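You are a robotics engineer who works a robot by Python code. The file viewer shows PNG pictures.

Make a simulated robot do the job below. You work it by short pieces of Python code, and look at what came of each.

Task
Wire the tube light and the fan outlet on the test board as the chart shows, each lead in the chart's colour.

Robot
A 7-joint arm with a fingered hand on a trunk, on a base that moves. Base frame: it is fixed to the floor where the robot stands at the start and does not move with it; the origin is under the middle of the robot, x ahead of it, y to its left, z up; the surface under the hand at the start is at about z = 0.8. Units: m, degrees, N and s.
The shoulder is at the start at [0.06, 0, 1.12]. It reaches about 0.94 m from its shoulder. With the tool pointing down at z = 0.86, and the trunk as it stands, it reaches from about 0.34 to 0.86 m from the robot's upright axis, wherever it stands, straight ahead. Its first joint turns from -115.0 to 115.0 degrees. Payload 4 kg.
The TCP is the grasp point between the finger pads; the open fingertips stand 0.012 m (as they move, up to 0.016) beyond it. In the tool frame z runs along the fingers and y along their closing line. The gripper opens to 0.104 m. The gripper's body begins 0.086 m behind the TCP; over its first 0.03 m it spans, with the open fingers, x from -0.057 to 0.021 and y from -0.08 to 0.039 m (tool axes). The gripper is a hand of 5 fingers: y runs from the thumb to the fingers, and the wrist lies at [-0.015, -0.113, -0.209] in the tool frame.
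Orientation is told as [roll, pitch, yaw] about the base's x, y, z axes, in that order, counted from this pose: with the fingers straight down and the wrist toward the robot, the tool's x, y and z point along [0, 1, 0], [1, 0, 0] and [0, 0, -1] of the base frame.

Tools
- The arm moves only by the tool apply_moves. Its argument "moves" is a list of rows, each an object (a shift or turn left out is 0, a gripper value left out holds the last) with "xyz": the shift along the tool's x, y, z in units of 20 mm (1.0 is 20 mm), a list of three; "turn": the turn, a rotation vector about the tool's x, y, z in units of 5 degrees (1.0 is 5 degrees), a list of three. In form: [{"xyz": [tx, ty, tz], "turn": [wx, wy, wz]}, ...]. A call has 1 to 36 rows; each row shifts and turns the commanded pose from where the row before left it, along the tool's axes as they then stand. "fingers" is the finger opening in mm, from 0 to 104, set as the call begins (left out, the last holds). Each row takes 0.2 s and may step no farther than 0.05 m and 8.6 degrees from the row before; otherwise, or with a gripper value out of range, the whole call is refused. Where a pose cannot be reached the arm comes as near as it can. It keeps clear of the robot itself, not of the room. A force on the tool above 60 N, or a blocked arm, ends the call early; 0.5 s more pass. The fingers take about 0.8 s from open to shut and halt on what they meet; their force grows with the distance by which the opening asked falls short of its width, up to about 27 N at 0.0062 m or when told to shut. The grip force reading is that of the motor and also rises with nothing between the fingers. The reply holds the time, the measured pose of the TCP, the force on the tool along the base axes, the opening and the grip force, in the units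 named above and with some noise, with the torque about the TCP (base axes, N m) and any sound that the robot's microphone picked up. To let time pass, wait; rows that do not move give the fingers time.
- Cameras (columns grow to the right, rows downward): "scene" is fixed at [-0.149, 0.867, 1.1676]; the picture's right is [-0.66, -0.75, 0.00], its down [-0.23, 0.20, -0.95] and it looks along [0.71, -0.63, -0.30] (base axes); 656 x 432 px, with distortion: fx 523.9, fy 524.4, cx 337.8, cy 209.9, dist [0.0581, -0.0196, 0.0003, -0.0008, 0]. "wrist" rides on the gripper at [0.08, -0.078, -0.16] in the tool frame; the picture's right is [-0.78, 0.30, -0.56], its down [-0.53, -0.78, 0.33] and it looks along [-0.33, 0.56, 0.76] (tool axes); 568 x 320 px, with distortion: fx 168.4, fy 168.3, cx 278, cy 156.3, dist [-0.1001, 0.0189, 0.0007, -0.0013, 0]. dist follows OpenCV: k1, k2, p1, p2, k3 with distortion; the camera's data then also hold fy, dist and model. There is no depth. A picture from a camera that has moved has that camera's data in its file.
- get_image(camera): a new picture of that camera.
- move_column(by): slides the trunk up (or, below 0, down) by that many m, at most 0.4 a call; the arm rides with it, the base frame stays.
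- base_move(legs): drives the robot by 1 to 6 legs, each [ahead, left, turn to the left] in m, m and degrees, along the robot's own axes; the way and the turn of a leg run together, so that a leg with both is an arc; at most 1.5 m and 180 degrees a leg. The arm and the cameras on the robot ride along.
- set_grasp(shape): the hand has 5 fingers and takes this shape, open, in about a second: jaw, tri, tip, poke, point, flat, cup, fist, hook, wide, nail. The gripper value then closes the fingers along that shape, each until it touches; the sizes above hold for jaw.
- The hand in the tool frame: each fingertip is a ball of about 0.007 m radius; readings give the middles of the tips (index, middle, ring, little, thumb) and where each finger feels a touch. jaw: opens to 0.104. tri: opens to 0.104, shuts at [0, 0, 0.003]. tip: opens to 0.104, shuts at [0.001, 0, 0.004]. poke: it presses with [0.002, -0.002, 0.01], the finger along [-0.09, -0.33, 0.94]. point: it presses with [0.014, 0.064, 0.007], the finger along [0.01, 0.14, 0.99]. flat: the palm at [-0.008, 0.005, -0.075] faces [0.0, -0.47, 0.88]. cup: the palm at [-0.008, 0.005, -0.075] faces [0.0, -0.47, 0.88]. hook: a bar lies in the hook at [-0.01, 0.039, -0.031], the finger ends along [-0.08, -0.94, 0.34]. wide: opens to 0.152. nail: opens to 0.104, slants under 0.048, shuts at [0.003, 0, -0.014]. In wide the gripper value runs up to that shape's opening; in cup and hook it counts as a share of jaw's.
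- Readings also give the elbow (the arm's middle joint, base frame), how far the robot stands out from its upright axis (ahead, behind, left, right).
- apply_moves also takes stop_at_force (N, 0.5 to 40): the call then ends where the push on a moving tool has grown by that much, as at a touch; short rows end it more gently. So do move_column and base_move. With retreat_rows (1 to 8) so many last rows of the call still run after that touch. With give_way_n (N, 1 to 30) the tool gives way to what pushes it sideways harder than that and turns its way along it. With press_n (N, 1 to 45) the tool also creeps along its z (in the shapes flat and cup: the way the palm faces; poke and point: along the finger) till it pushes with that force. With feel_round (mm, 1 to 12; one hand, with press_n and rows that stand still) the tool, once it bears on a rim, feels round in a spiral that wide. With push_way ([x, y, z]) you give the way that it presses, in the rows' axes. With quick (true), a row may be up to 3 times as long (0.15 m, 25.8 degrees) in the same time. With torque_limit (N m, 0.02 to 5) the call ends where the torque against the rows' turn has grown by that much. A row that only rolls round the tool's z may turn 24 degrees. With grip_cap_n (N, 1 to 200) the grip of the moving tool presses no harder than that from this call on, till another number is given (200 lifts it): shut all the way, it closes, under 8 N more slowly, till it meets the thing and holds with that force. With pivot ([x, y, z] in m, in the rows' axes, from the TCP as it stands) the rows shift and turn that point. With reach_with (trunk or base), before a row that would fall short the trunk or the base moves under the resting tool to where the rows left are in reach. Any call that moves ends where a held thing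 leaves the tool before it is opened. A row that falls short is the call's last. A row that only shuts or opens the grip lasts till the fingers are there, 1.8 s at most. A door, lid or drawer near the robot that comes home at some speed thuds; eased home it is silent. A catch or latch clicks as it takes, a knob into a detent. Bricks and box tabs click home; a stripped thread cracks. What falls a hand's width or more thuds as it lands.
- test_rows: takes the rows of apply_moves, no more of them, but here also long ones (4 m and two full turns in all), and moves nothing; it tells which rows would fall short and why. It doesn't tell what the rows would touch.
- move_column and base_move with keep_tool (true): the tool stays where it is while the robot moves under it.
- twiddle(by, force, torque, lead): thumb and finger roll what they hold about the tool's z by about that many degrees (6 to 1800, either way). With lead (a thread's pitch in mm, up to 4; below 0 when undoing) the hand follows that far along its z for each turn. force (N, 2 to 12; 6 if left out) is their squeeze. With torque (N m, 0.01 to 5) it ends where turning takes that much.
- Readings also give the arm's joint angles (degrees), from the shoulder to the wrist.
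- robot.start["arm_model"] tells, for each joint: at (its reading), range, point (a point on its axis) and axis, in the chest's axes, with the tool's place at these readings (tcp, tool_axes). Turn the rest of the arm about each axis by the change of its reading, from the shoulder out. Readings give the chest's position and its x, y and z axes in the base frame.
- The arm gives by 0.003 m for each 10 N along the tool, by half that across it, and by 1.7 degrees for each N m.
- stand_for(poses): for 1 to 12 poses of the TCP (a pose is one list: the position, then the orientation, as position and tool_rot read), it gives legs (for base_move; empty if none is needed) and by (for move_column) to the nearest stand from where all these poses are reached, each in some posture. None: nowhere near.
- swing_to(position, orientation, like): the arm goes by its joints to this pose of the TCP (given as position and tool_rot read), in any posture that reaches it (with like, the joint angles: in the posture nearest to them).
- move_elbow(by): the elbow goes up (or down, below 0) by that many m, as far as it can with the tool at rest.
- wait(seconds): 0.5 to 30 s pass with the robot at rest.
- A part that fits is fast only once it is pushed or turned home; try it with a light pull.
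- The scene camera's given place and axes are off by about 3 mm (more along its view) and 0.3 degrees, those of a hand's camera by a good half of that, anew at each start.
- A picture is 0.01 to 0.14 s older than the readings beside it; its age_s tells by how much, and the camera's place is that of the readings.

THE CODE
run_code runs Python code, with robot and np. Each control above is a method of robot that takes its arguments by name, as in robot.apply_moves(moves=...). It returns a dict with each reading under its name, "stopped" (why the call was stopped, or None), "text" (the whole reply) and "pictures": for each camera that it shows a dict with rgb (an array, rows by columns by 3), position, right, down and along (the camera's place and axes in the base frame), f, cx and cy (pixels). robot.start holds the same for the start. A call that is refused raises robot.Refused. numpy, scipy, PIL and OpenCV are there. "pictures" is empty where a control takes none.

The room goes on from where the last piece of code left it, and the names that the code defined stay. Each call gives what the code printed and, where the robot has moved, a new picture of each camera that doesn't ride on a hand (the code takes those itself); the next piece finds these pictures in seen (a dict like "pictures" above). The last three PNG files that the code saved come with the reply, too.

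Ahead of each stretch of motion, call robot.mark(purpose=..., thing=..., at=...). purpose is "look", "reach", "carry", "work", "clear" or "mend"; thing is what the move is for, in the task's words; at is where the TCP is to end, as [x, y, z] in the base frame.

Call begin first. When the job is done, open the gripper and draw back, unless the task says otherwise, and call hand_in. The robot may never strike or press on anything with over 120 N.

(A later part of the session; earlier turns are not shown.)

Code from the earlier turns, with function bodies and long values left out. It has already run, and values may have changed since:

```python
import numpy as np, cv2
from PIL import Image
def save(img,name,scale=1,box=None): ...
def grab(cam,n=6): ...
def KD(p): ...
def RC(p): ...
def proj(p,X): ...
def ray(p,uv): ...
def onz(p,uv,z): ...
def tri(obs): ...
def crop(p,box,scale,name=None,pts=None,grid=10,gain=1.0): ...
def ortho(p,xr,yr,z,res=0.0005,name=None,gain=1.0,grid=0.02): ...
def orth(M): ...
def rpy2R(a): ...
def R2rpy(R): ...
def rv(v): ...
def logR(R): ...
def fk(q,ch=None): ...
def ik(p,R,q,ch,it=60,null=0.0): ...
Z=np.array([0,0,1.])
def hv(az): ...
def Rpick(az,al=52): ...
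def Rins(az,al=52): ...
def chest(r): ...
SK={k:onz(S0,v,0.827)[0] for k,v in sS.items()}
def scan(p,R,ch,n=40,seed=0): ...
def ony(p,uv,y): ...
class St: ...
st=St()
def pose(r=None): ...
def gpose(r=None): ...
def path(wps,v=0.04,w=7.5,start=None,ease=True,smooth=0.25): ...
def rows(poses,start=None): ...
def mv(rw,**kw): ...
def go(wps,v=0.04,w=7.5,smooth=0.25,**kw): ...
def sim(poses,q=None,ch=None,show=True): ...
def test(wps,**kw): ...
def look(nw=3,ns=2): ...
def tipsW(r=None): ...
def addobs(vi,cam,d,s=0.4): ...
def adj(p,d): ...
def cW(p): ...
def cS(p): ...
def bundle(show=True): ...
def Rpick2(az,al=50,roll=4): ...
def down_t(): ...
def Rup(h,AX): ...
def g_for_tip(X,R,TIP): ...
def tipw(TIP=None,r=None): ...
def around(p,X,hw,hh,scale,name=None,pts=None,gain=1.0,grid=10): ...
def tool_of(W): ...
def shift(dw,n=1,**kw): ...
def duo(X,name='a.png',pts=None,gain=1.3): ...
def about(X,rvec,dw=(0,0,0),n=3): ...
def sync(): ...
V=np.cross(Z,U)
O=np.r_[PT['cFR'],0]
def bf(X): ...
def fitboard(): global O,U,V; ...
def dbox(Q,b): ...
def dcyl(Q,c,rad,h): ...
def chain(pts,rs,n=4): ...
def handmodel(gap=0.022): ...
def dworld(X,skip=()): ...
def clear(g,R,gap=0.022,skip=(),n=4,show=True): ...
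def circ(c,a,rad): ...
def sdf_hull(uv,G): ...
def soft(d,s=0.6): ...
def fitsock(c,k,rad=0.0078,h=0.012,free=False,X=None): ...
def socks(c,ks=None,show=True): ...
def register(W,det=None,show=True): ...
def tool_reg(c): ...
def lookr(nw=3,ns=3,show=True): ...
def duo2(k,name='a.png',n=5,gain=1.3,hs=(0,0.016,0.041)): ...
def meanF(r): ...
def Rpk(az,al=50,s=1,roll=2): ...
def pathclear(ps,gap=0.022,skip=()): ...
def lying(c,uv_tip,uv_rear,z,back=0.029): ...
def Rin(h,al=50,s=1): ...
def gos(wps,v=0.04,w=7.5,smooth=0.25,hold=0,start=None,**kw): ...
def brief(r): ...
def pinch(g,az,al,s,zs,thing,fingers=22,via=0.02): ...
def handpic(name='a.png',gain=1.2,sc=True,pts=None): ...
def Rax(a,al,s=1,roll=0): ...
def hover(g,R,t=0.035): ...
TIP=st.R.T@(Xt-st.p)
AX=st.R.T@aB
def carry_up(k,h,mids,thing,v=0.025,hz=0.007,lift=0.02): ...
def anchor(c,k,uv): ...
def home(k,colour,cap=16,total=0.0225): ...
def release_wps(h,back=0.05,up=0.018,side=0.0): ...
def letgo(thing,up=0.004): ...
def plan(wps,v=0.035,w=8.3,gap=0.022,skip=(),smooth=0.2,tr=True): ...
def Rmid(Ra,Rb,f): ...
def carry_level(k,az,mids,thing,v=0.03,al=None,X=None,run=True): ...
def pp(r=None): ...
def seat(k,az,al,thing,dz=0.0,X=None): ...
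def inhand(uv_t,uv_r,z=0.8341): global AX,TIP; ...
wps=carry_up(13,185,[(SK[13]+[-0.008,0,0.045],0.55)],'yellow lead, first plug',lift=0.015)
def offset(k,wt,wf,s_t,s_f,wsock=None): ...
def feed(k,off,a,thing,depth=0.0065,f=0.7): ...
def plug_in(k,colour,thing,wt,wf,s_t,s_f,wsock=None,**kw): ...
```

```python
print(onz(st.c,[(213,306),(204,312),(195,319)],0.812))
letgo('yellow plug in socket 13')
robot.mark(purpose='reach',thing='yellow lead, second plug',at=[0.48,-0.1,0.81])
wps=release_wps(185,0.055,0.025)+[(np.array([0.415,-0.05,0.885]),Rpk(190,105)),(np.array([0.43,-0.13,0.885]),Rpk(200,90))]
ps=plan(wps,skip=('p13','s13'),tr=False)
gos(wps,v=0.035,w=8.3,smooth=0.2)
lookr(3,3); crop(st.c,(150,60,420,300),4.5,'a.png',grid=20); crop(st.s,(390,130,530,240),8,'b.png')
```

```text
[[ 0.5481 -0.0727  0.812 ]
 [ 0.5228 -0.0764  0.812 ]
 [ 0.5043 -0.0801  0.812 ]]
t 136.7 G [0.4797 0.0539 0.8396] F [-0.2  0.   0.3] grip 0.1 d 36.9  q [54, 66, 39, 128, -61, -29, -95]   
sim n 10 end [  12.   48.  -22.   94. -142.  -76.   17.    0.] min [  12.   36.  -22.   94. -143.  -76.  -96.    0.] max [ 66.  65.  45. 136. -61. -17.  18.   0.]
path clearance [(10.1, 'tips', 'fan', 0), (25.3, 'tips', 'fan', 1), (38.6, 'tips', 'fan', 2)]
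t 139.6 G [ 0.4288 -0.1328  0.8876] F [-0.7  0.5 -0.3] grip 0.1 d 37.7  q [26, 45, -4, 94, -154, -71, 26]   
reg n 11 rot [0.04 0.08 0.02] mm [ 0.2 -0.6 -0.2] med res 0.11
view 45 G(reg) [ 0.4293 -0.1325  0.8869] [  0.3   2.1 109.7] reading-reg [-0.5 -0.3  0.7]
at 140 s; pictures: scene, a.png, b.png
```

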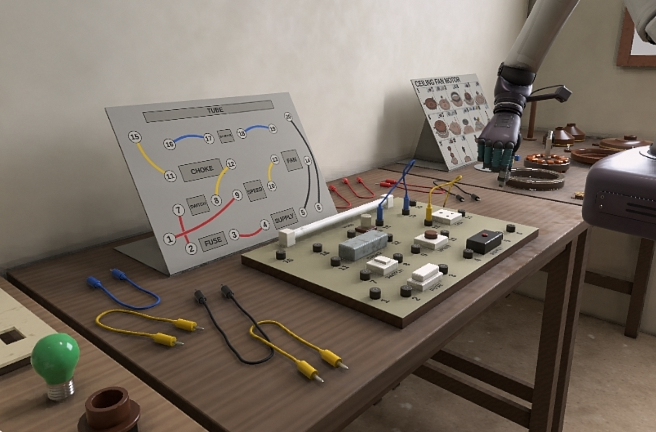

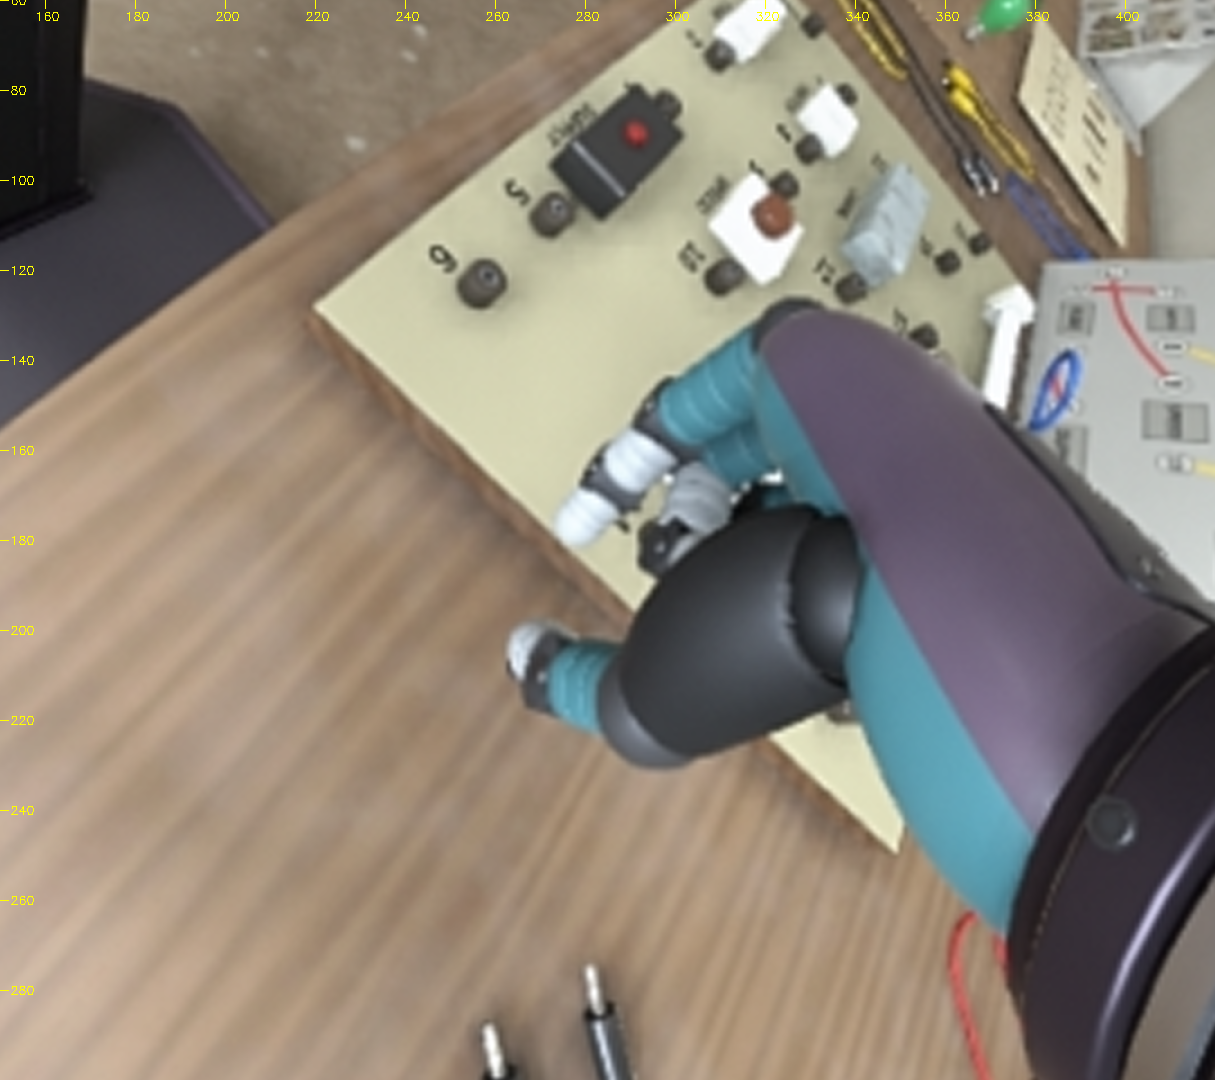

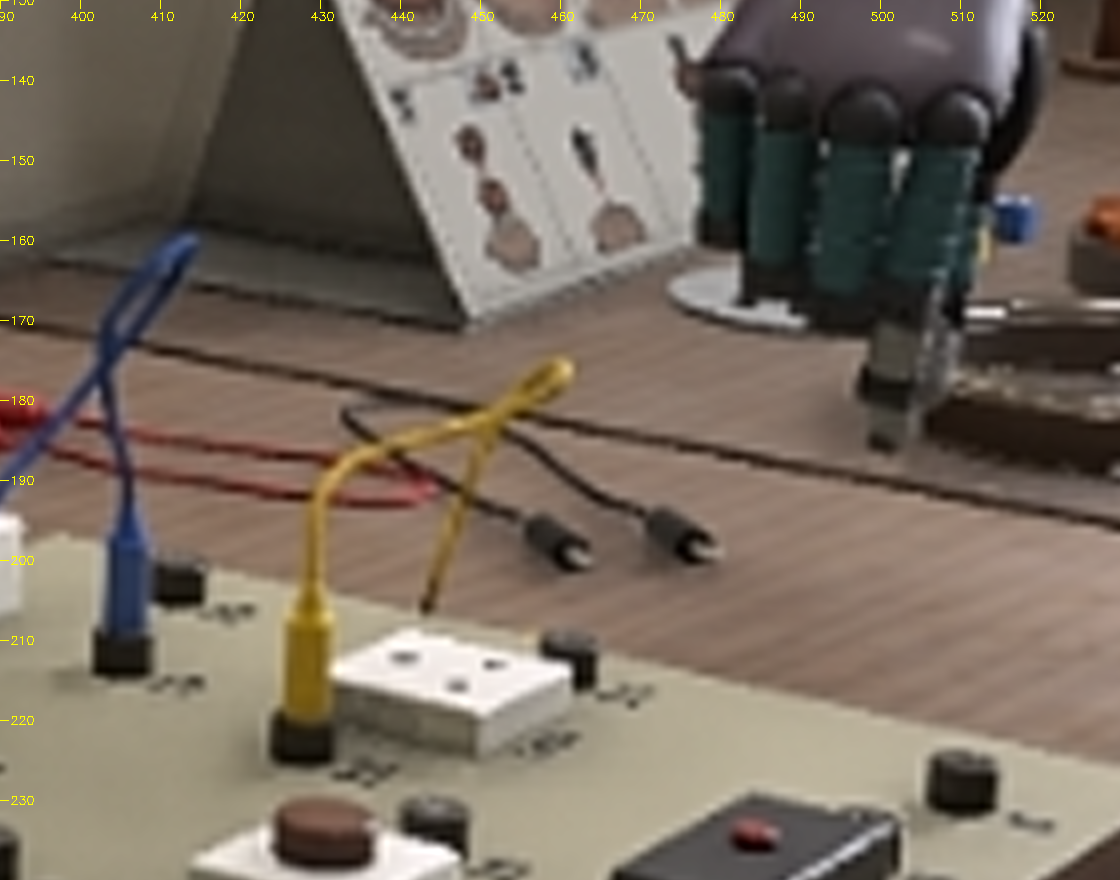

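```python
v44=st.views[44]['c']
print(tri([(v44,(213,306)),(st.s,(443.3,206.2))]))
gos([(np.array([0.492,-0.128,0.868]),Rpk(200,95))],v=0.03)
lookr(3,2); crop(st.c,(210,110,350,260),7,'a.png',grid=10)
```

```text
(array([ 0.5357, -0.0711,  0.8159]), [array([0.79, 0.67]), array([-0.02,  0.48])])
t 141.3 G [ 0.493  -0.1271  0.8704] F [ 0.7  0.1 -0.1] grip 0.1 d 37.7  q [21, 52, -8, 84, -146, -73, 22]   
reg n 10 rot [ 0.05  0.01 -0.01] mm [-0.6 -0.1 -0.6] med res 0.08
view 46 G(reg) [ 0.4924 -0.1275  0.8694] [ -5.1   1.8 110.1] reading-reg [0.6 0.3 1. ]
at 141 s; pictures: scene, a.png
```

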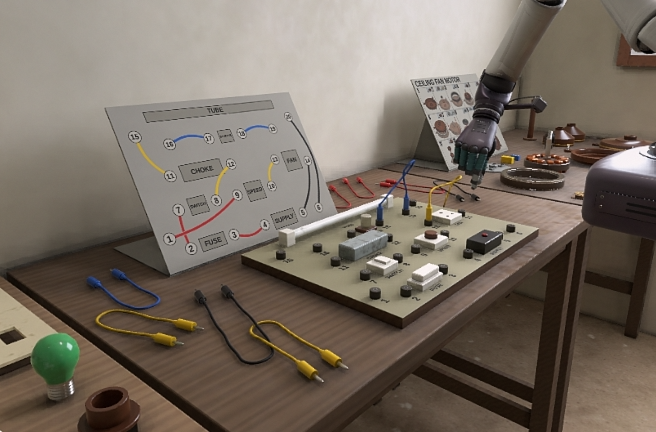

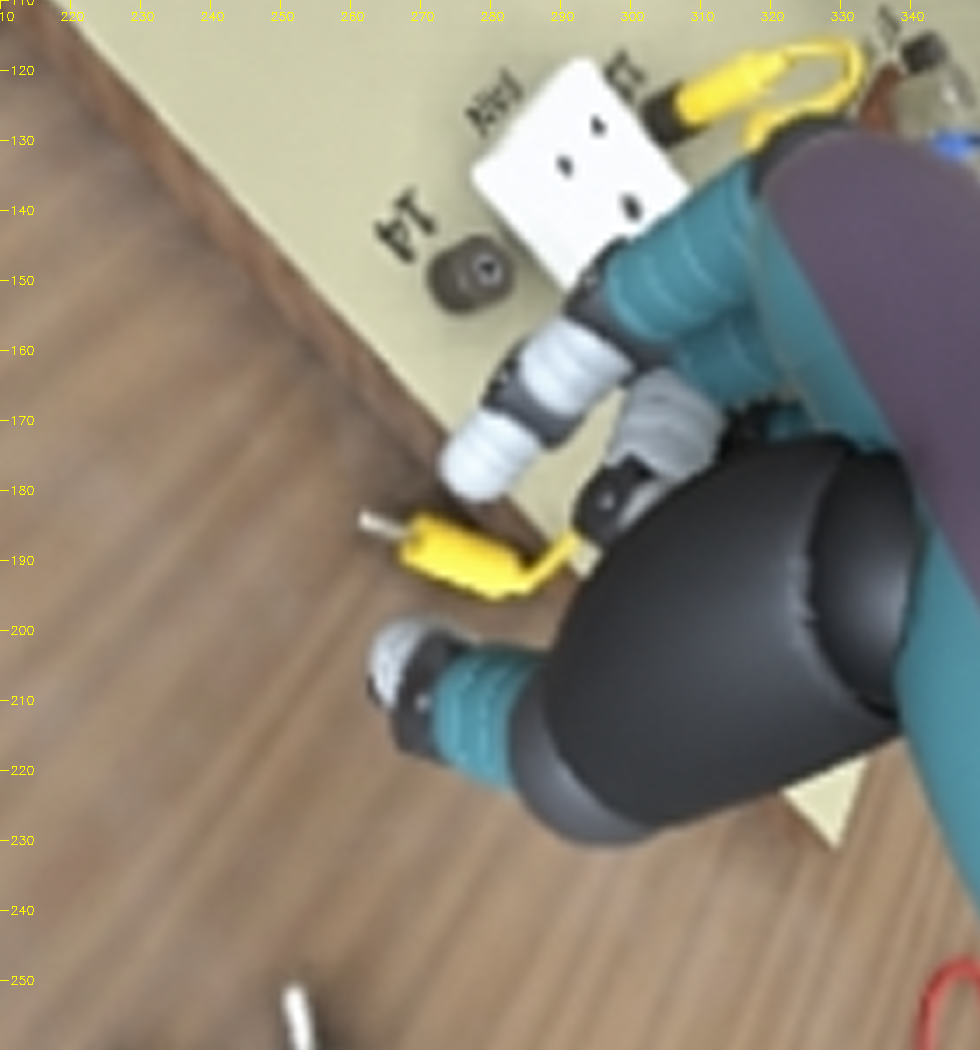

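```python
g,az=lying(st.c,(261.3,183.7),(281.5,192.3),0.806); print('from edge',-(g-O)@V)
for gap in (0.022,0.016):
  for da in (0,15):
    for al in (90,105):
        for sh in (0,0.003): print(gap,da,al,sh,clear(np.r_[g[:2],0.8093]-Rpk(az+da,al)[:,1]*sh,Rpk(az+da,al),gap,show=False)[:1],end=' ')
        print()
ps_=np.array([(285,193),(292,187)]); print(onz(st.c,ps_[:1],0.806))
c=dworld(np.array([np.r_[g[:2],0.8093]+Rpk(az,90)[:,1]*0.018]))['board']; print('index tip centre to board',c)
```

```text
az 209.4 len 41.2 pinch [ 0.5225 -0.0861  0.806 ]
from edge 0.015414525677223045
0.022 0 90 0 [(-2.4, 'index', 'board')] 0.022 0 90 0.003 [(-2.3, 'index', 'board')] 
0.022 0 105 0 [(-3.2, 'index', 'board')] 0.022 0 105 0.003 [(-3.1, 'index', 'board')] 
0.022 15 90 0 [(-2.4, 'index', 'board')] 0.022 15 90 0.003 [(-2.3, 'index', 'board')] 
0.022 15 105 0 [(-3.2, 'index', 'board')] 0.022 15 105 0.003 [(-3.1, 'index', 'board')] 
0.016 0 90 0 [(-2.3, 'index', 'board')] 0.016 0 90 0.003 [(-2.2, 'index', 'board')] 
0.016 0 105 0 [(-3.1, 'index', 'board')] 0.016 0 105 0.003 [(-3.0, 'index', 'board')] 
0.016 15 90 0 [(-2.3, 'index', 'board')] 0.016 15 90 0.003 [(-2.2, 'index', 'board')] 
0.016 15 105 0 [(-3.1, 'index', 'board')] 0.016 15 105 0.003 [(-2.7, 'index', 'board')] 
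[[ 0.539  -0.0754  0.806 ]]
index tip centre to board [-0.0013]
at 141 s; pictures: none, as the robot has not moved
```

```python
def trace(cA,ptsA,cB,ptsB):
    """3D cord from a polyline in each of two pictures"""
    B=np.array(ptsB,float); Bd=np.concatenate([np.linspace(a,b,40) for a,b in zip(B[:-1],B[1:])]); out=[]
    vb=ray(cB,Bd)
    for uv in ptsA:
        va=ray(cA,uv)[0]; n=np.cross(va,vb); dist=np.abs(n@(cB['position']-cA['position']))/np.linalg.norm(n,axis=1); j=dist.argmin()
        out.append(np.r_[tri([(cA,uv),(cB,Bd[j])])[0],dist[j]])
    return np.array(out)
print(trace(v44,[(213,306),(230,309),(250,315),(266,319.5)],st.s,[(443.3,206.2),(446.5,197),(450.5,184),(455,179),(460,176)]))
print(trace(v44,[(311.5,222),(309,260),(310,295),(306.5,319)],st.s,[(429.5,193),(434,187),(450,182),(460,176)]))
print(proj(st.c,[[0.53,-0.075,0.83],[0.52,-0.075,0.85]]))
```

```text
[[ 0.5357 -0.0711  0.8159  0.0022]
 [ 0.5271 -0.0657  0.8344  0.0002]
 [ 0.519  -0.0622  0.8556  0.0002]
 [ 0.5133 -0.0597  0.8714  0.0002]]
[[ 0.4863  0.0349  0.8876  0.    ]
 [ 0.4827 -0.0027  0.8928  0.0002]
 [ 0.4779 -0.0294  0.8993  0.0001]
 [ 0.4808 -0.0458  0.9009  0.0001]]
[[291.7404 187.0284]
 [297.1135 180.1488]]
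at 141 s; pictures: none, as the robot has not moved
```

```python
stn=g+hv(az)*0.022; R=Rpk(222,110)
print(stn,clear(np.r_[stn[:2],0.8093],R,0.012,show=False)[:3])
robot.mark(purpose='reach',thing='yellow lead, pin of the second plug',at=[float(stn[0]),float(stn[1]),0.812])
gos([(np.r_[stn[:2],0.835]-R[:,1]*0.004,R),(np.r_[stn[:2],0.8095],R)],v=0.014,smooth=0.1,fingers=12)
lookr(3,0); handpic(sc=False)
```

```text
[ 0.5034 -0.0969  0.806 ] [(2.5, 'index', 'board'), (12.5, 'index', 'table'), (12.8, 'curl', 's14')]
t 143.1 G [ 0.5044 -0.0967  0.8095] F [-0.5 -0.4  1. ] grip 0.1 d 27.6 touch I q [22, 60, -4, 83, -146, -70, -5]   
reg n 5 rot [ 0.04  0.11 -0.04] mm [ 0.  -0.1  1.2] med res 0.15
view 47 G(reg) [ 0.5036 -0.0971  0.8082] [-19.8   2.2 131.9] reading-reg [0.9 0.4 1.3]
at 143 s; pictures: scene, a.png
```

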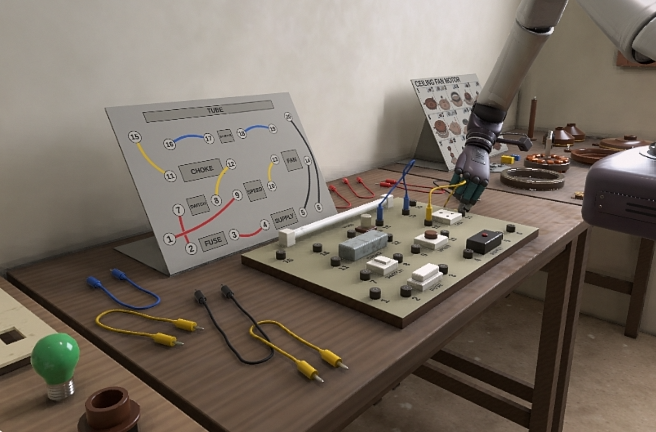

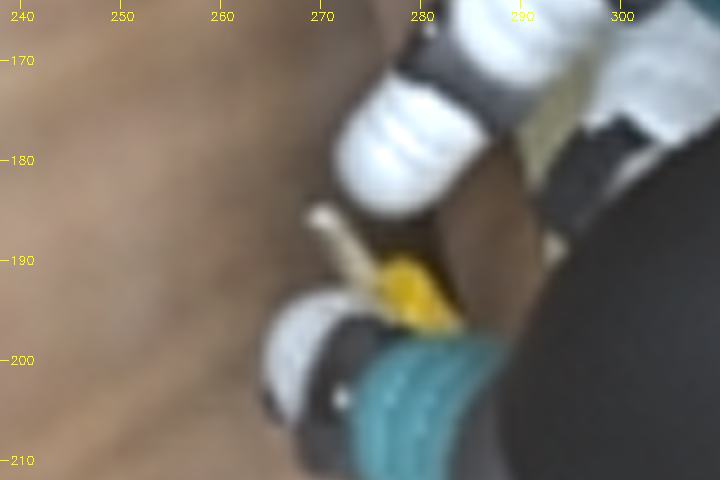

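```python
r=mv([{'xyz':[0,0,0]}]*2,fingers=0,grip_cap_n=4)
lookr(2,0,show=False); a=around(st.c,st.g,36,24,10,gain=1.2)
robot.mark(purpose='carry',thing='yellow lead, second plug: out from the board edge',at=[0.378,-0.166,0.813])
if 'touch' in r['text']:
    wps=[(st.g+[-0.012,-0.018,0.003],st.R),(np.array([0.43,-0.145,0.812]),Rpk(228,100)),(np.array([0.378,-0.166,0.8115]),Rpk(238,92))]
    plan(wps,v=0.015,gap=0.004,tr=False); gos(wps,v=0.015,smooth=0.15)
lookr(3,3); Image.fromarray(np.hstack([a,around(st.c,st.g,36,24,10,gain=1.2)])).save('a.png'); crop(st.s,(410,150,560,245),8,'b.png')
```

```text
t 144.5 G [ 0.5041 -0.0962  0.8095] F [-1.   0.8  4.3] grip 4.0 d 8.1 touch IT q [22, 60, -4, 82, -146, -70, -5]   
sim n 11 end [  -8.   69.  -51.   95. -133.  -82.  -32.    0.] min [  -8.   60.  -51.   83. -142.  -82.  -32.    0.] max [  19.   69.  -10.   95. -133.  -73.   -8.    0.]
path clearance [(10.4, 'index', 'board', 0), (14.3, 'index', 'table', 1), (14.9, 'index', 'table', 2)]
t 147.3 G [ 0.3786 -0.1658  0.8128] F [0.3 0.  0.2] grip 4.3 d 6.9  q [3, 60, -34, 95, -148, -73, -22]   
register: few sockets [3]
reg n 1 rot [-0.06  0.08  0.04] mm [ 0.2  0.3 -0.2] med res 0.06
view 49 G(reg) [ 0.3779 -0.1661  0.8119] [ -2.    2.1 148.1] reading-reg [0.7 0.3 0.9]
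at 147 s; pictures: scene, a.png, b.png
```

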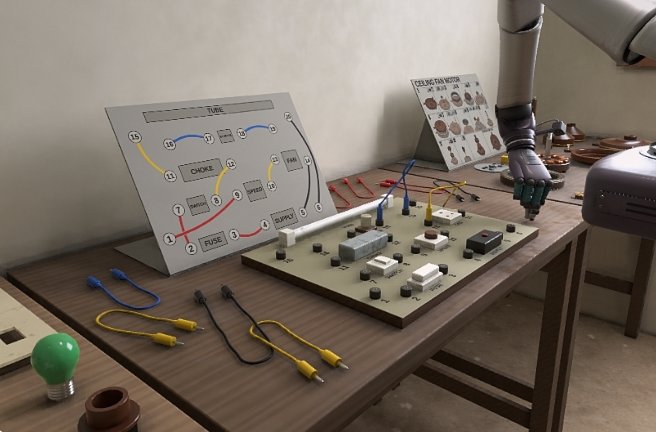

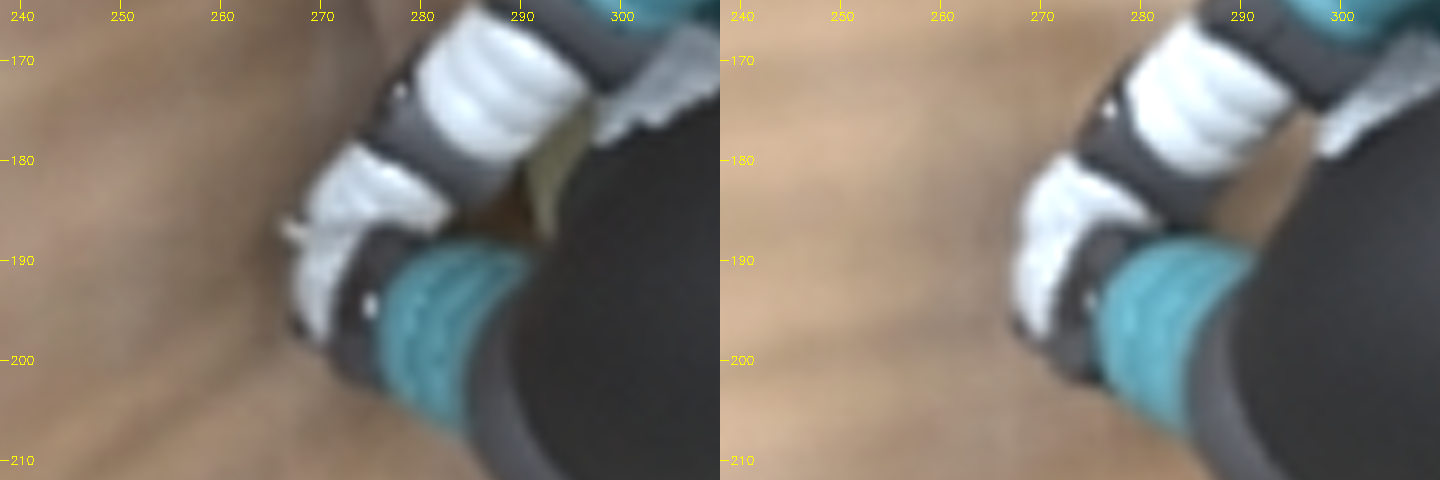

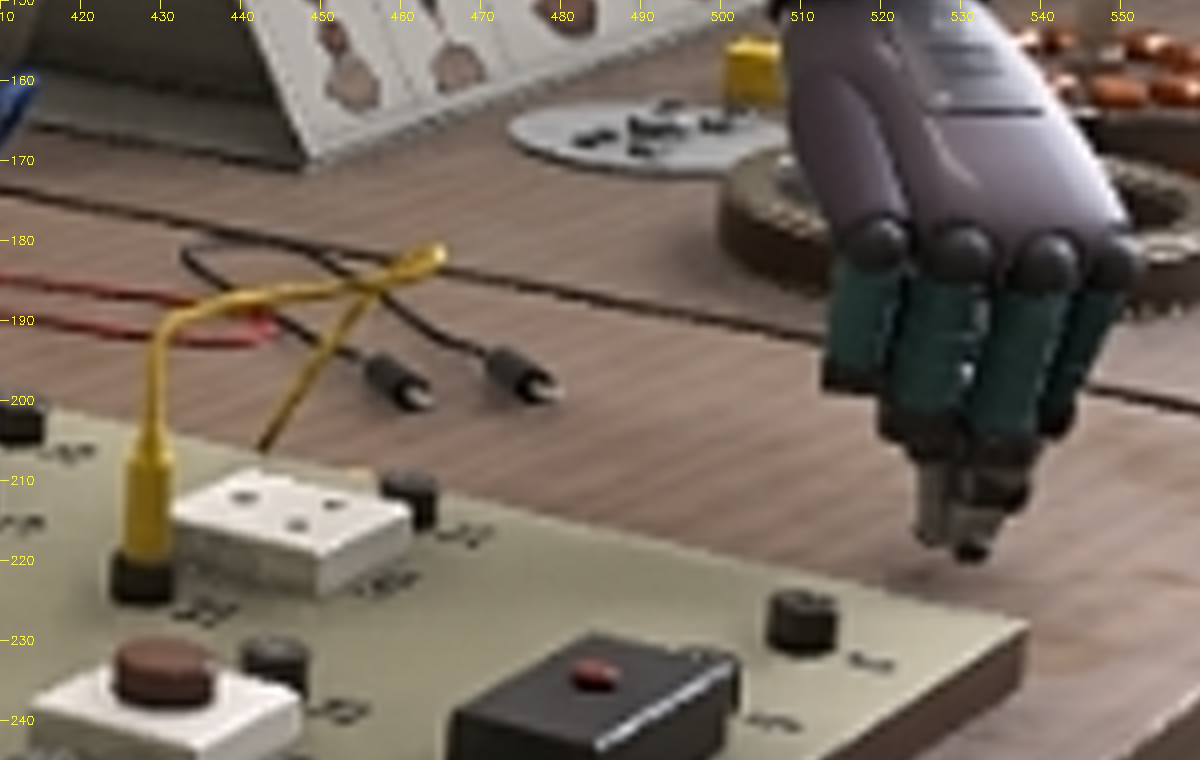

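```python
Rc_=Rin(248,50); gc=np.array([0.522,-0.067,0.838])
robot.mark(purpose='mend',thing='yellow lead, cord above the second plug',at=[float(x) for x in gc])
wps=[(np.array([0.42,-0.15,0.84]),Rmid(st.R,Rc_,0.5)),(gc+hv(248)*0.04+[0,0,0.008],Rc_)]
plan(wps,v=0.03,tr=True)
gos(wps,v=0.03,w=8,fingers=24)
lookr(3,3); crop(st.c,(200,110,360,260),6,'a.png'); crop(st.s,(420,160,500,225),12,'b.png')
```

```text
sim n 8 end [  21.   71.  -18.   66. -135. -102.  -45.    0.] min [   2.   61.  -38.   66. -144. -102.  -46.    0.] max [  21.   71.  -18.   94. -134.  -77.  -27.    0.]
path clearance [(20.3, 'index', 'table', 0), (28.6, 'index', 'table', 1), (36.6, 'index', 'table', 2)]
every row is in reach
t 149.5 G [ 0.5058 -0.1038  0.8479] F [ 0.5  0.  -0.1] grip 0.0 d 37.8  q [22, 70, -15, 67, -137, -101, -44]   
reg n 3 rot [-0.03 -0.01  0.06] mm [-0.1  0.3 -0.1] med res 0.1
view 50 G(reg) [ 0.5063 -0.1052  0.8456] [-49.8  -0.2 157.9] reading-reg [-0.5  1.4  2.4]
at 150 s; pictures: scene, a.png, b.png
```

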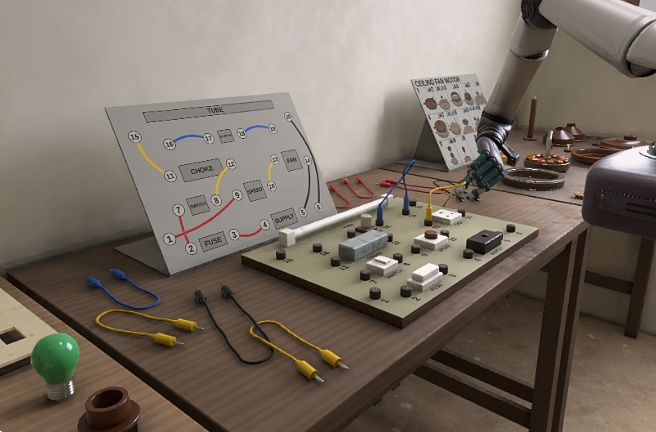

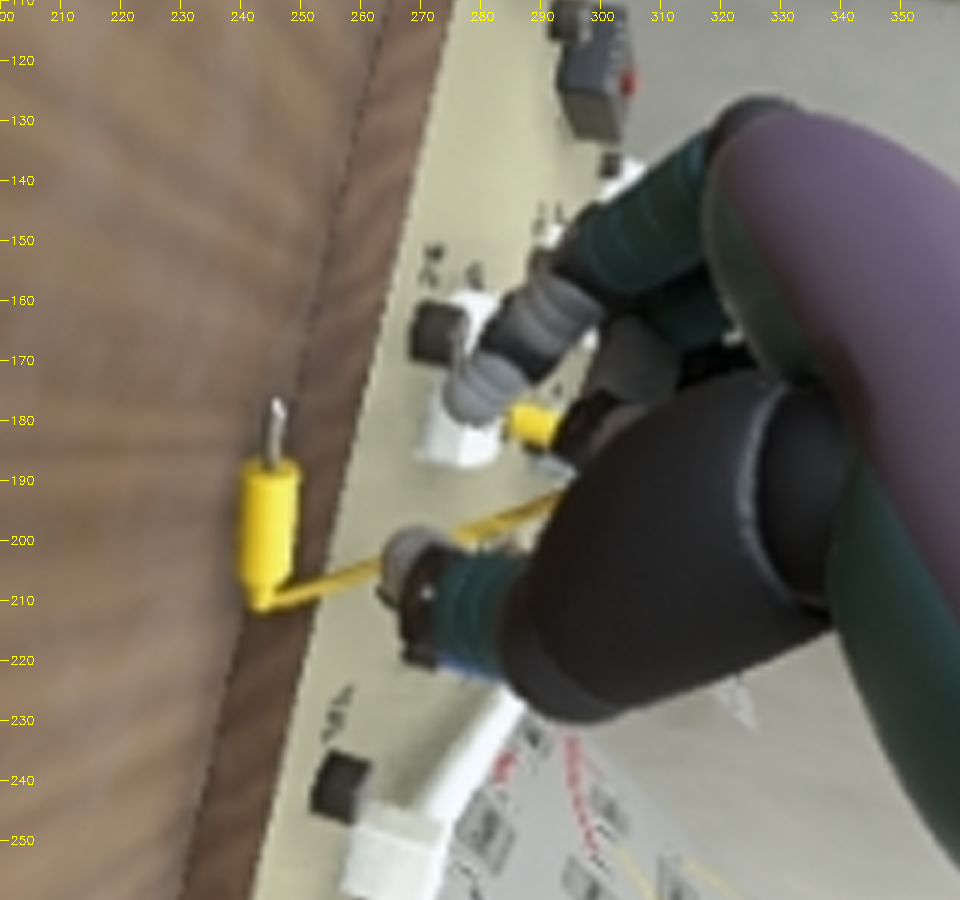

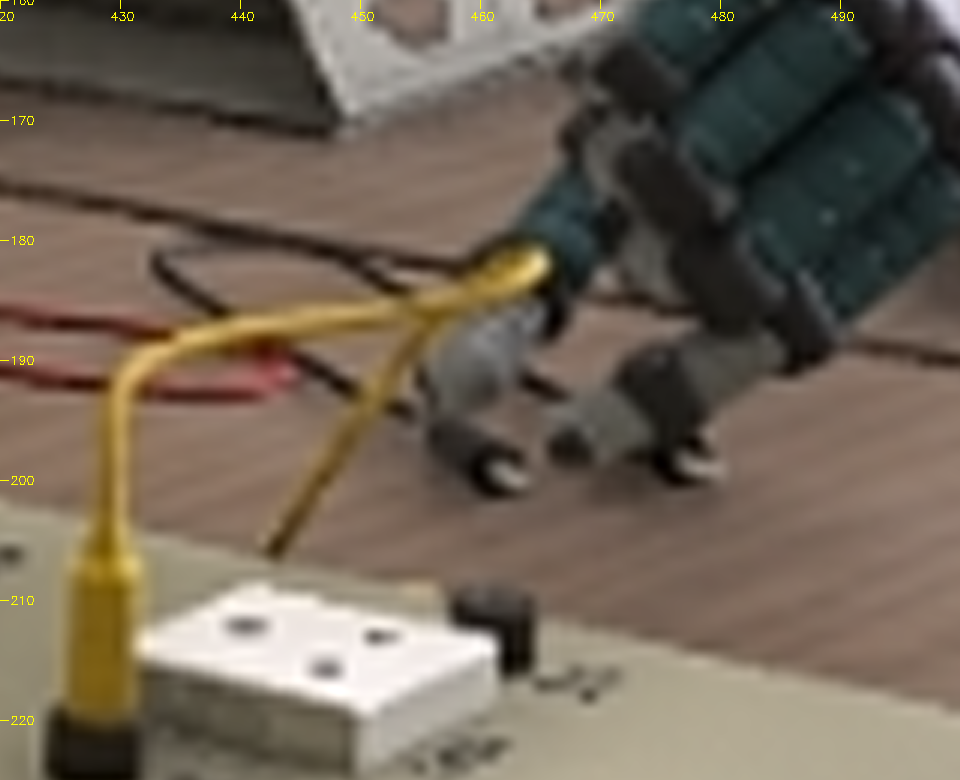

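```python
g,az=lying(st.c,(246.3,176),(244.4,206),0.806); print('from edge',-(g-O)@V)
C=trace(st.c,[(255,207.3),(263,204.5),(277,199),(292,193.5)],st.s,[(442.7,206),(449,196),(456,186.5),(461,182)]); print(C)
```

```text
az 210.0 len 43.8 pinch [ 0.5264 -0.0845  0.806 ]
from edge 0.014302553219853856
[[ 0.5365 -0.0709  0.8186  0.    ]
 [ 0.5302 -0.0694  0.8281  0.0001]
 [ 0.5186 -0.0645  0.8441  0.0001]
 [ 0.5065 -0.0641  0.8624  0.0001]]
at 150 s; pictures: none, as the robot has not moved
```

```python
K=g-hv(az)*0.022; K[2]=0.8098; print(K)
Ra=Rpk(225,110); g1=K+hv(az)*0.037-Ra[:,1]*0.0055
robot.mark(purpose='work',thing='yellow lead, swing the second plug off the board edge',at=[0.539,-0.1,0.813])
w1=[(g1+[-0.004,-0.004,0.022],Ra),(g1,Ra)]
w2=[(K+hv(232)*0.031,Rpk(236,110)),(K+hv(262)*0.028,Rpk(252,110))]
print(clear(g1,Ra,0.02,show=False)[:3]); plan(w1+w2,v=0.012,gap=0.02,smooth=0.05)
gos(w1,v=0.012,smooth=0.1,fingers=20); gos(w2,v=0.006,smooth=0.1)
lookr(3,3); handpic(); crop(st.s,(420,160,500,225),10,'b.png')
```

```text
[ 0.5454 -0.0735  0.8098]
[(1.4, 'index', 'board'), (13.0, 'index', 'table'), (17.7, 'curl', 'board')]
sim n 11 end [   0.   75.  -37.   61. -133.  -96.  -29.    0.] min [   0.   64.  -37.   61. -136.  -99.  -42.    0.] max [  20.   75.  -17.   79. -125.  -85.  -16.    0.]
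path clearance [(3.1, 'index', 'board', 6), (5.9, 'index', 'board', 7), (11.2, 'index', 'board', 8)]
every row is in reach
t 151.5 G [ 0.5186 -0.0938  0.8106] F [-1.8 -0.3 -0.4] grip 0.0 d 35.3  q [8, 64, -24, 78, -130, -81, -14]   
t 153.4 G [ 0.5432 -0.0992  0.8093] F [ 0.7 -0.4  1.3] grip 0.1 d 35.3 touch I q [6, 71, -24, 61, -144, -91, -24]   
reg n 4 rot [-0.01  0.22  0.01] mm [ 0.2  0.1 -0.1] med res 0.08
view 51 G(reg) [ 0.5427 -0.1002  0.8086] [-20.3   2.3 162.1] reading-reg [0.5 1.  0.7]
at 153 s; pictures: scene, a.png, b.png
```

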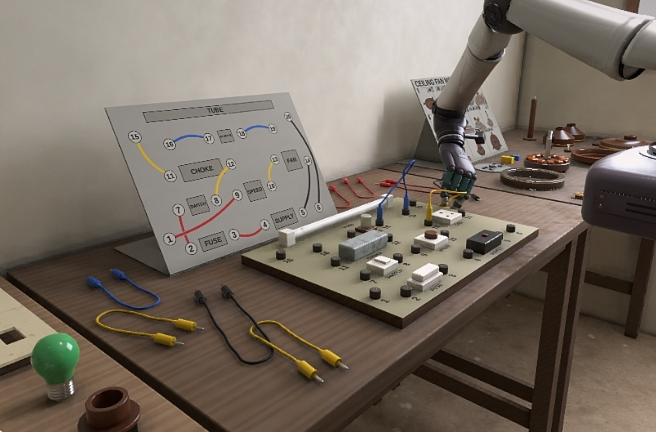

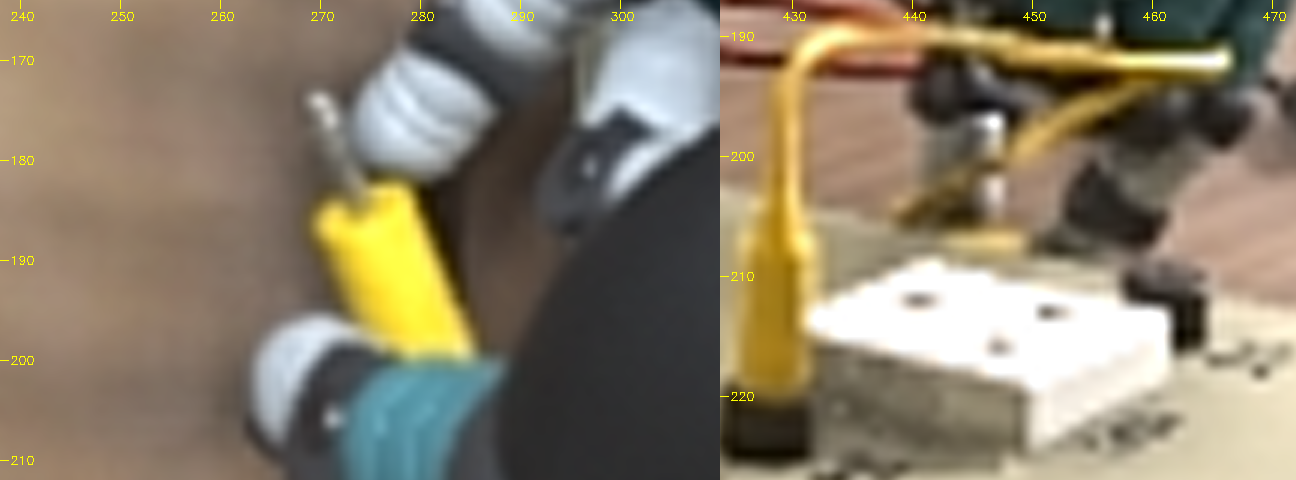

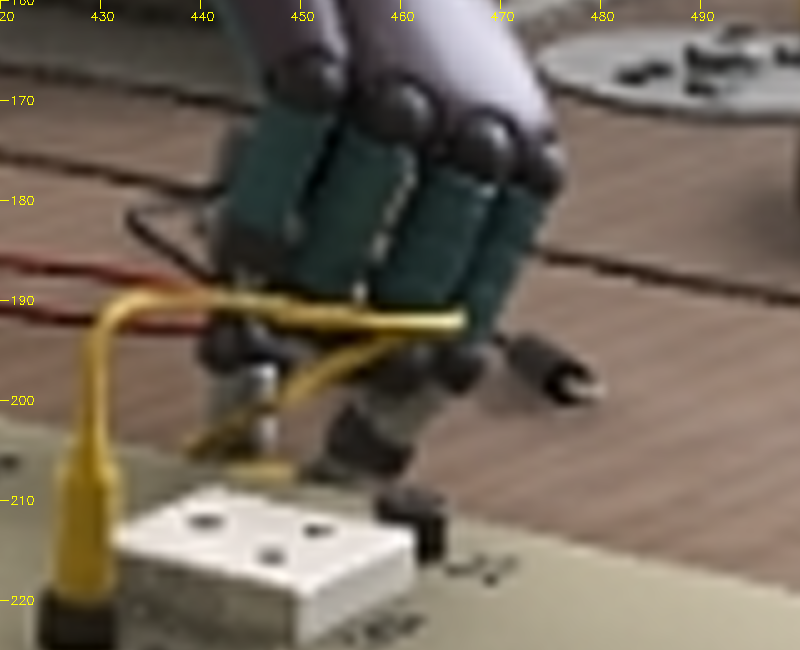

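```python
P=onz(st.c,[(269.7,173.3),(274.7,186),(281,199.5)],0.806); print(P,-(P-O)@V); d=P[0]-P[2]; az=np.degrees(np.arctan2(d[1],d[0]))%360; print(az)
print(st.p+np.array(st.r['fingertips'])[[0,4]]@st.R.T)
```

```text
[[ 0.5275 -0.109   0.806 ]
 [ 0.5397 -0.0968  0.806 ]
 [ 0.553  -0.0812  0.806 ]] [0.0387 0.0282 0.0144]
227.43885650257843
[[ 0.5274 -0.0949  0.8081]
 [ 0.5607 -0.1064  0.8107]]
at 153 s; pictures: none, as the robot has not moved
```

```python
Rq=Rpk(az+6,106); g=P[0]-hv(az)*0.028; g[2]=0.8093; gq=g-Rq[:,1]*0.002
print(clear(gq,Rq,0.02,show=False)[:3])
g_a=P[0]-hv(az)*0.011-Rq[:,1]*0.001; g_a[2]=0.8105
robot.mark(purpose='reach',thing='yellow lead, second plug',at=[float(g[0]),float(g[1]),0.812])
gos([(g_a,Rq),(gq,Rq)],v=0.006,smooth=0.05)
lookr(3,0); a=around(st.c,st.g,36,24,10,gain=1.2)
Image.fromarray(a).save('a.png')
```

```text
[(1.5, 'index', 'board'), (12.8, 'index', 'table'), (17.1, 'curl', 'board')]
t 155.2 G [ 0.5472 -0.0894  0.8112] F [-0.5 -0.2 -0.9] grip 0.1 d 35.3  q [5, 69, -25, 66, -136, -87, -10]   
reg n 5 rot [ 0.04  0.13 -0.04] mm [-0.5 -0.3 -0.2] med res 0.13
view 52 G(reg) [ 0.5482 -0.0902  0.8105] [-15.7   1.8 143.5] reading-reg [-1.1  0.8  0.7]
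at 155 s; pictures: scene, a.png
```

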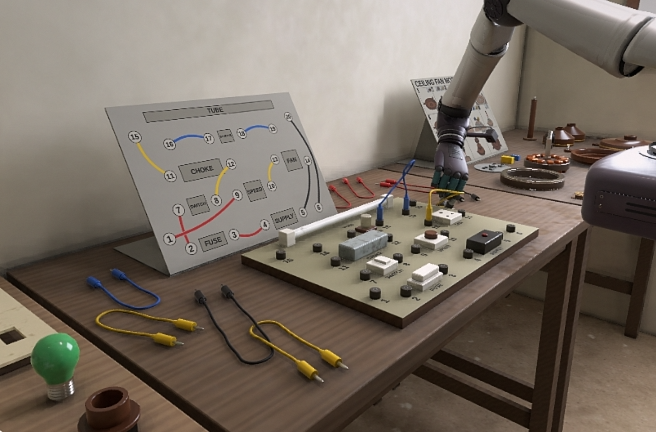

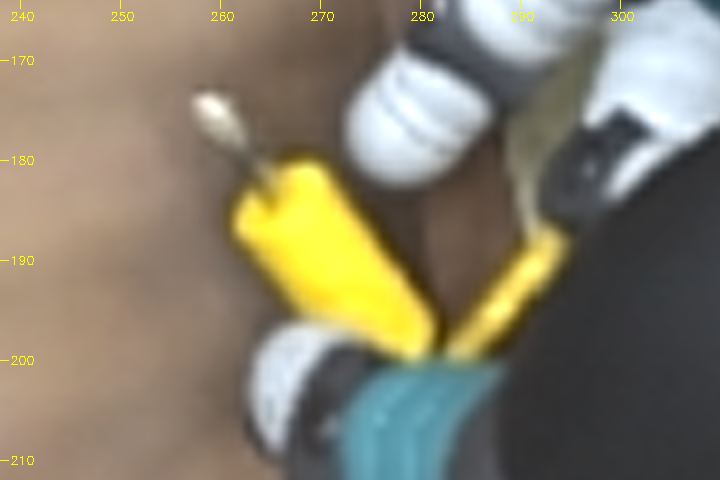

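```python
P=onz(st.c,[(258,173.8),(265.5,184),(277.5,199)],0.806); print(P,-(P-O)@V,np.linalg.norm(np.diff(P,axis=0),axis=1)); d=P[0]-P[2]; az=np.degrees(np.arctan2(d[1],d[0]))%360; print(az)
print(st.p+np.array(st.r['fingertips'])[[0,4]]@st.R.T)
for a_ in (az,az+8,az+14):
  for bk in (0.026,0.029):
    g=P[0]-hv(az)*bk; g[2]=0.8093; R=Rpk(a_,106); print(round(a_),bk,clear(g-R[:,1]*0.003,R,0.02,show=False)[:1],dworld(np.array([g+R[:,1]*0.0145]))['board'])
```

```text
[[ 0.5304 -0.1088  0.806 ]
 [ 0.5426 -0.099   0.806 ]
 [ 0.5623 -0.0817  0.806 ]] [0.039  0.0308 0.0161] [0.0156 0.0263]
220.45645764033281
[[ 0.5354 -0.0802  0.8101]
 [ 0.5634 -0.1016  0.8124]]
220 0.026 [(2.1, 'index', 'board')] [0.0126]
220 0.029 [(0.6, 'index', 'board')] [0.011]
228 0.026 [(4.3, 'index', 'board')] [0.0138]
228 0.029 [(2.8, 'index', 'board')] [0.0122]
234 0.026 [(6.2, 'index', 'board')] [0.0149]
234 0.029 [(4.6, 'index', 'board')] [0.0133]
at 155 s; pictures: none, as the robot has not moved
```

```python
g=P[0]-hv(az)*0.0295; g[2]=0.809; R=Rpk(az+5,104)
gos([(g-R[:,1]*0.002,R)],v=0.004)
r=mv([{'xyz':[0,0,0]}]*2,fingers=0,grip_cap_n=5); st.hold=dict(al=104,s=1,az=az+5)
lookr(2,0); a=around(st.c,st.g,36,24,10,gain=1.2); Image.fromarray(a).save('a.png')
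for k in (14,6,10):
  for a_ in (200,225,250):
    print(k,a_,clear(SK[k]+[0,0,0.007],Rpk(a_,54),0.012,skip=('s%d'%k,),show=False)[:2])
for h in (170,190,210,230): print(h,end=' '); clear(SK[10]+[0,0,0.011],Rin(h,54),0.012,skip=('s10',),n=3)
```

```text
t 156.4 G [ 0.5534 -0.0902  0.8096] F [-0.2  0.   1.3] grip 0.0 d 35.0 touch I q [6, 69, -26, 67, -132, -85, -4]   
t 158.0 G [ 0.5531 -0.0895  0.8111] F [-0.5 -0.3  2.4] grip 5.4 d 20.5 touch IT q [6, 69, -26, 67, -132, -85, -4]   
reg n 7 rot [-0.01  0.09  0.06] mm [-0.   0.4 -0.6] med res 0.1
view 53 G(reg) [ 0.5534 -0.0906  0.8093] [-14.4   1.8 135.5] reading-reg [-0.3  1.1  1.8]
14 200 [(4.6, 'curl', 'cord1819'), (6.6, 'tips', 'fan')]
14 225 [(-14.7, 'palm', 'cord1819'), (3.1, 'curl', 'cord1819')]
14 250 [(-36.9, 'wrist', 'cord1819'), (-22.4, 'palm', 'cord1819')]
6 200 [(21.5, 'curl', 's5'), (22.1, 'index', 'board')]
6 225 [(12.8, 'curl', 's5'), (18.9, 'wrist', 'cord1819')]
6 250 [(7.5, 'curl', 'supply'), (11.4, 'curl', 's5')]
10 200 [(-26.2, 'wrist', 'cord1819'), (-12.1, 'palm', 'cord1819')]
10 225 [(-29.3, 'wrist', 'cord1819'), (-5.7, 'palm', 'cord1819')]
10 250 [(-1.6, 'curl', 'knob'), (-1.4, 'wrist', 'cord1819')]
170 [(3.7, 'index', 'knob'), (9.0, 'index', 'speed'), (9.5, 'tips', 'speed')]
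190 [(9.0, 'tips', 'speed'), (9.5, 'index', 'speed'), (9.6, 'index', 'knob')]
210 [(9.6, 'tips', 'speed'), (11.6, 'index', 'speed'), (13.9, 'index', 'supply')]
230 [(11.3, 'tips', 'speed'), (12.2, 'index', 'supply'), (16.1, 'index', 'speed')]
at 158 s; pictures: scene, a.png
```

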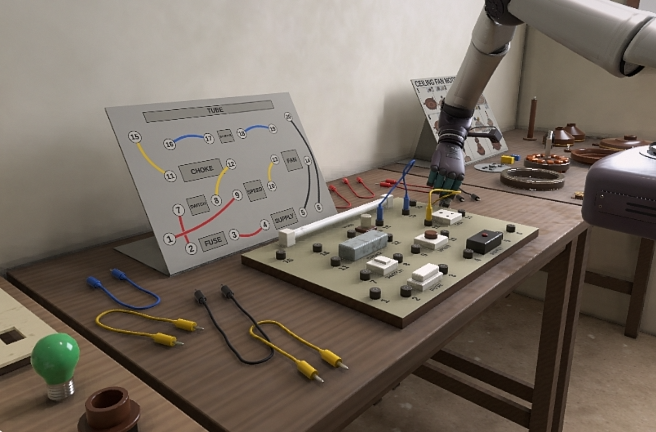

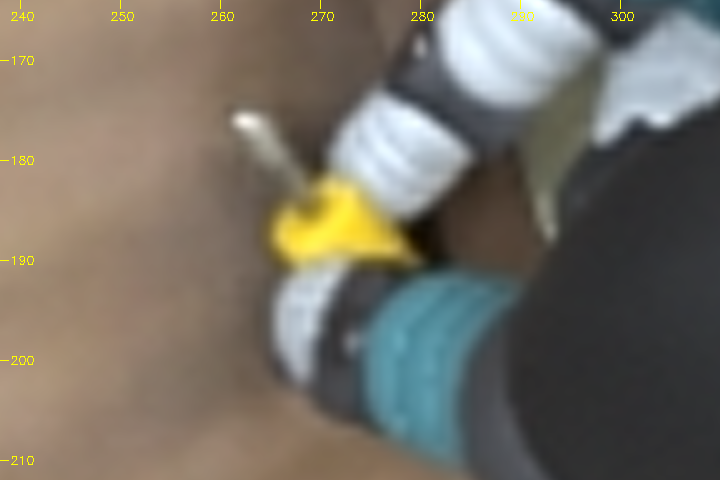

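```python
robot.mark(purpose='carry',thing='yellow lead, second plug: out onto the open table',at=[0.375,-0.16,0.812])
g0=st.g.copy(); gt=np.array([0.378,-0.158,0.8098])
gos([(g0+[-0.002,-0.004,0.01],st.R)],v=0.006)
wps=[(np.array([0.50,-0.125,0.826]),Rpk(228,104)),(np.array([0.41,-0.152,0.824]),Rpk(238,104)),(gt+[0,0,0.008],Rpk(240,104)),(gt,Rpk(240,104))]
plan(wps,v=0.022,gap=0.012,tr=False,smooth=0.1); gos(wps,v=0.022,smooth=0.1)
lookr(3,3); handpic(); crop(st.s,(410,150,560,245),8,'b.png')
```

```text
t 159.5 G [ 0.5496 -0.0957  0.8197] F [ 1.3 -0.8  0.6] grip 5.1 d 10.7  q [6, 68, -26, 68, -133, -86, -4]  stopped in row 3: the held thing left the tool; the commanded pose is now the measured one 
sim n 10 end [  -3.   68.  -49.   96. -130.  -84.  -44.    0.] min [  -3.   65.  -49.   70. -132.  -87.  -44.    0.] max [   5.   68.  -29.   96. -130.  -84.   -6.    0.]
path clearance [(13.5, 'index', 'table', 9), (17.0, 'index', 'board', 0), (21.8, 'index', 'table', 8)]
t 162.1 G [ 0.3802 -0.1572  0.8092] F [ 0.2 -0.2  2.2] grip 5.2 d 11.4  q [9, 60, -31, 96, -144, -75, -34]   
register: few sockets [14]
reg n 1 rot [ 0.05 -0.04  0.  ] mm [-0.2 -0.3  0.2] med res 0.06
view 54 G(reg) [ 0.3806 -0.1575  0.8084] [-14.1   2.3 149.9] reading-reg [-0.4  0.3  0.8]
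at 162 s; pictures: scene, a.png, b.png
```

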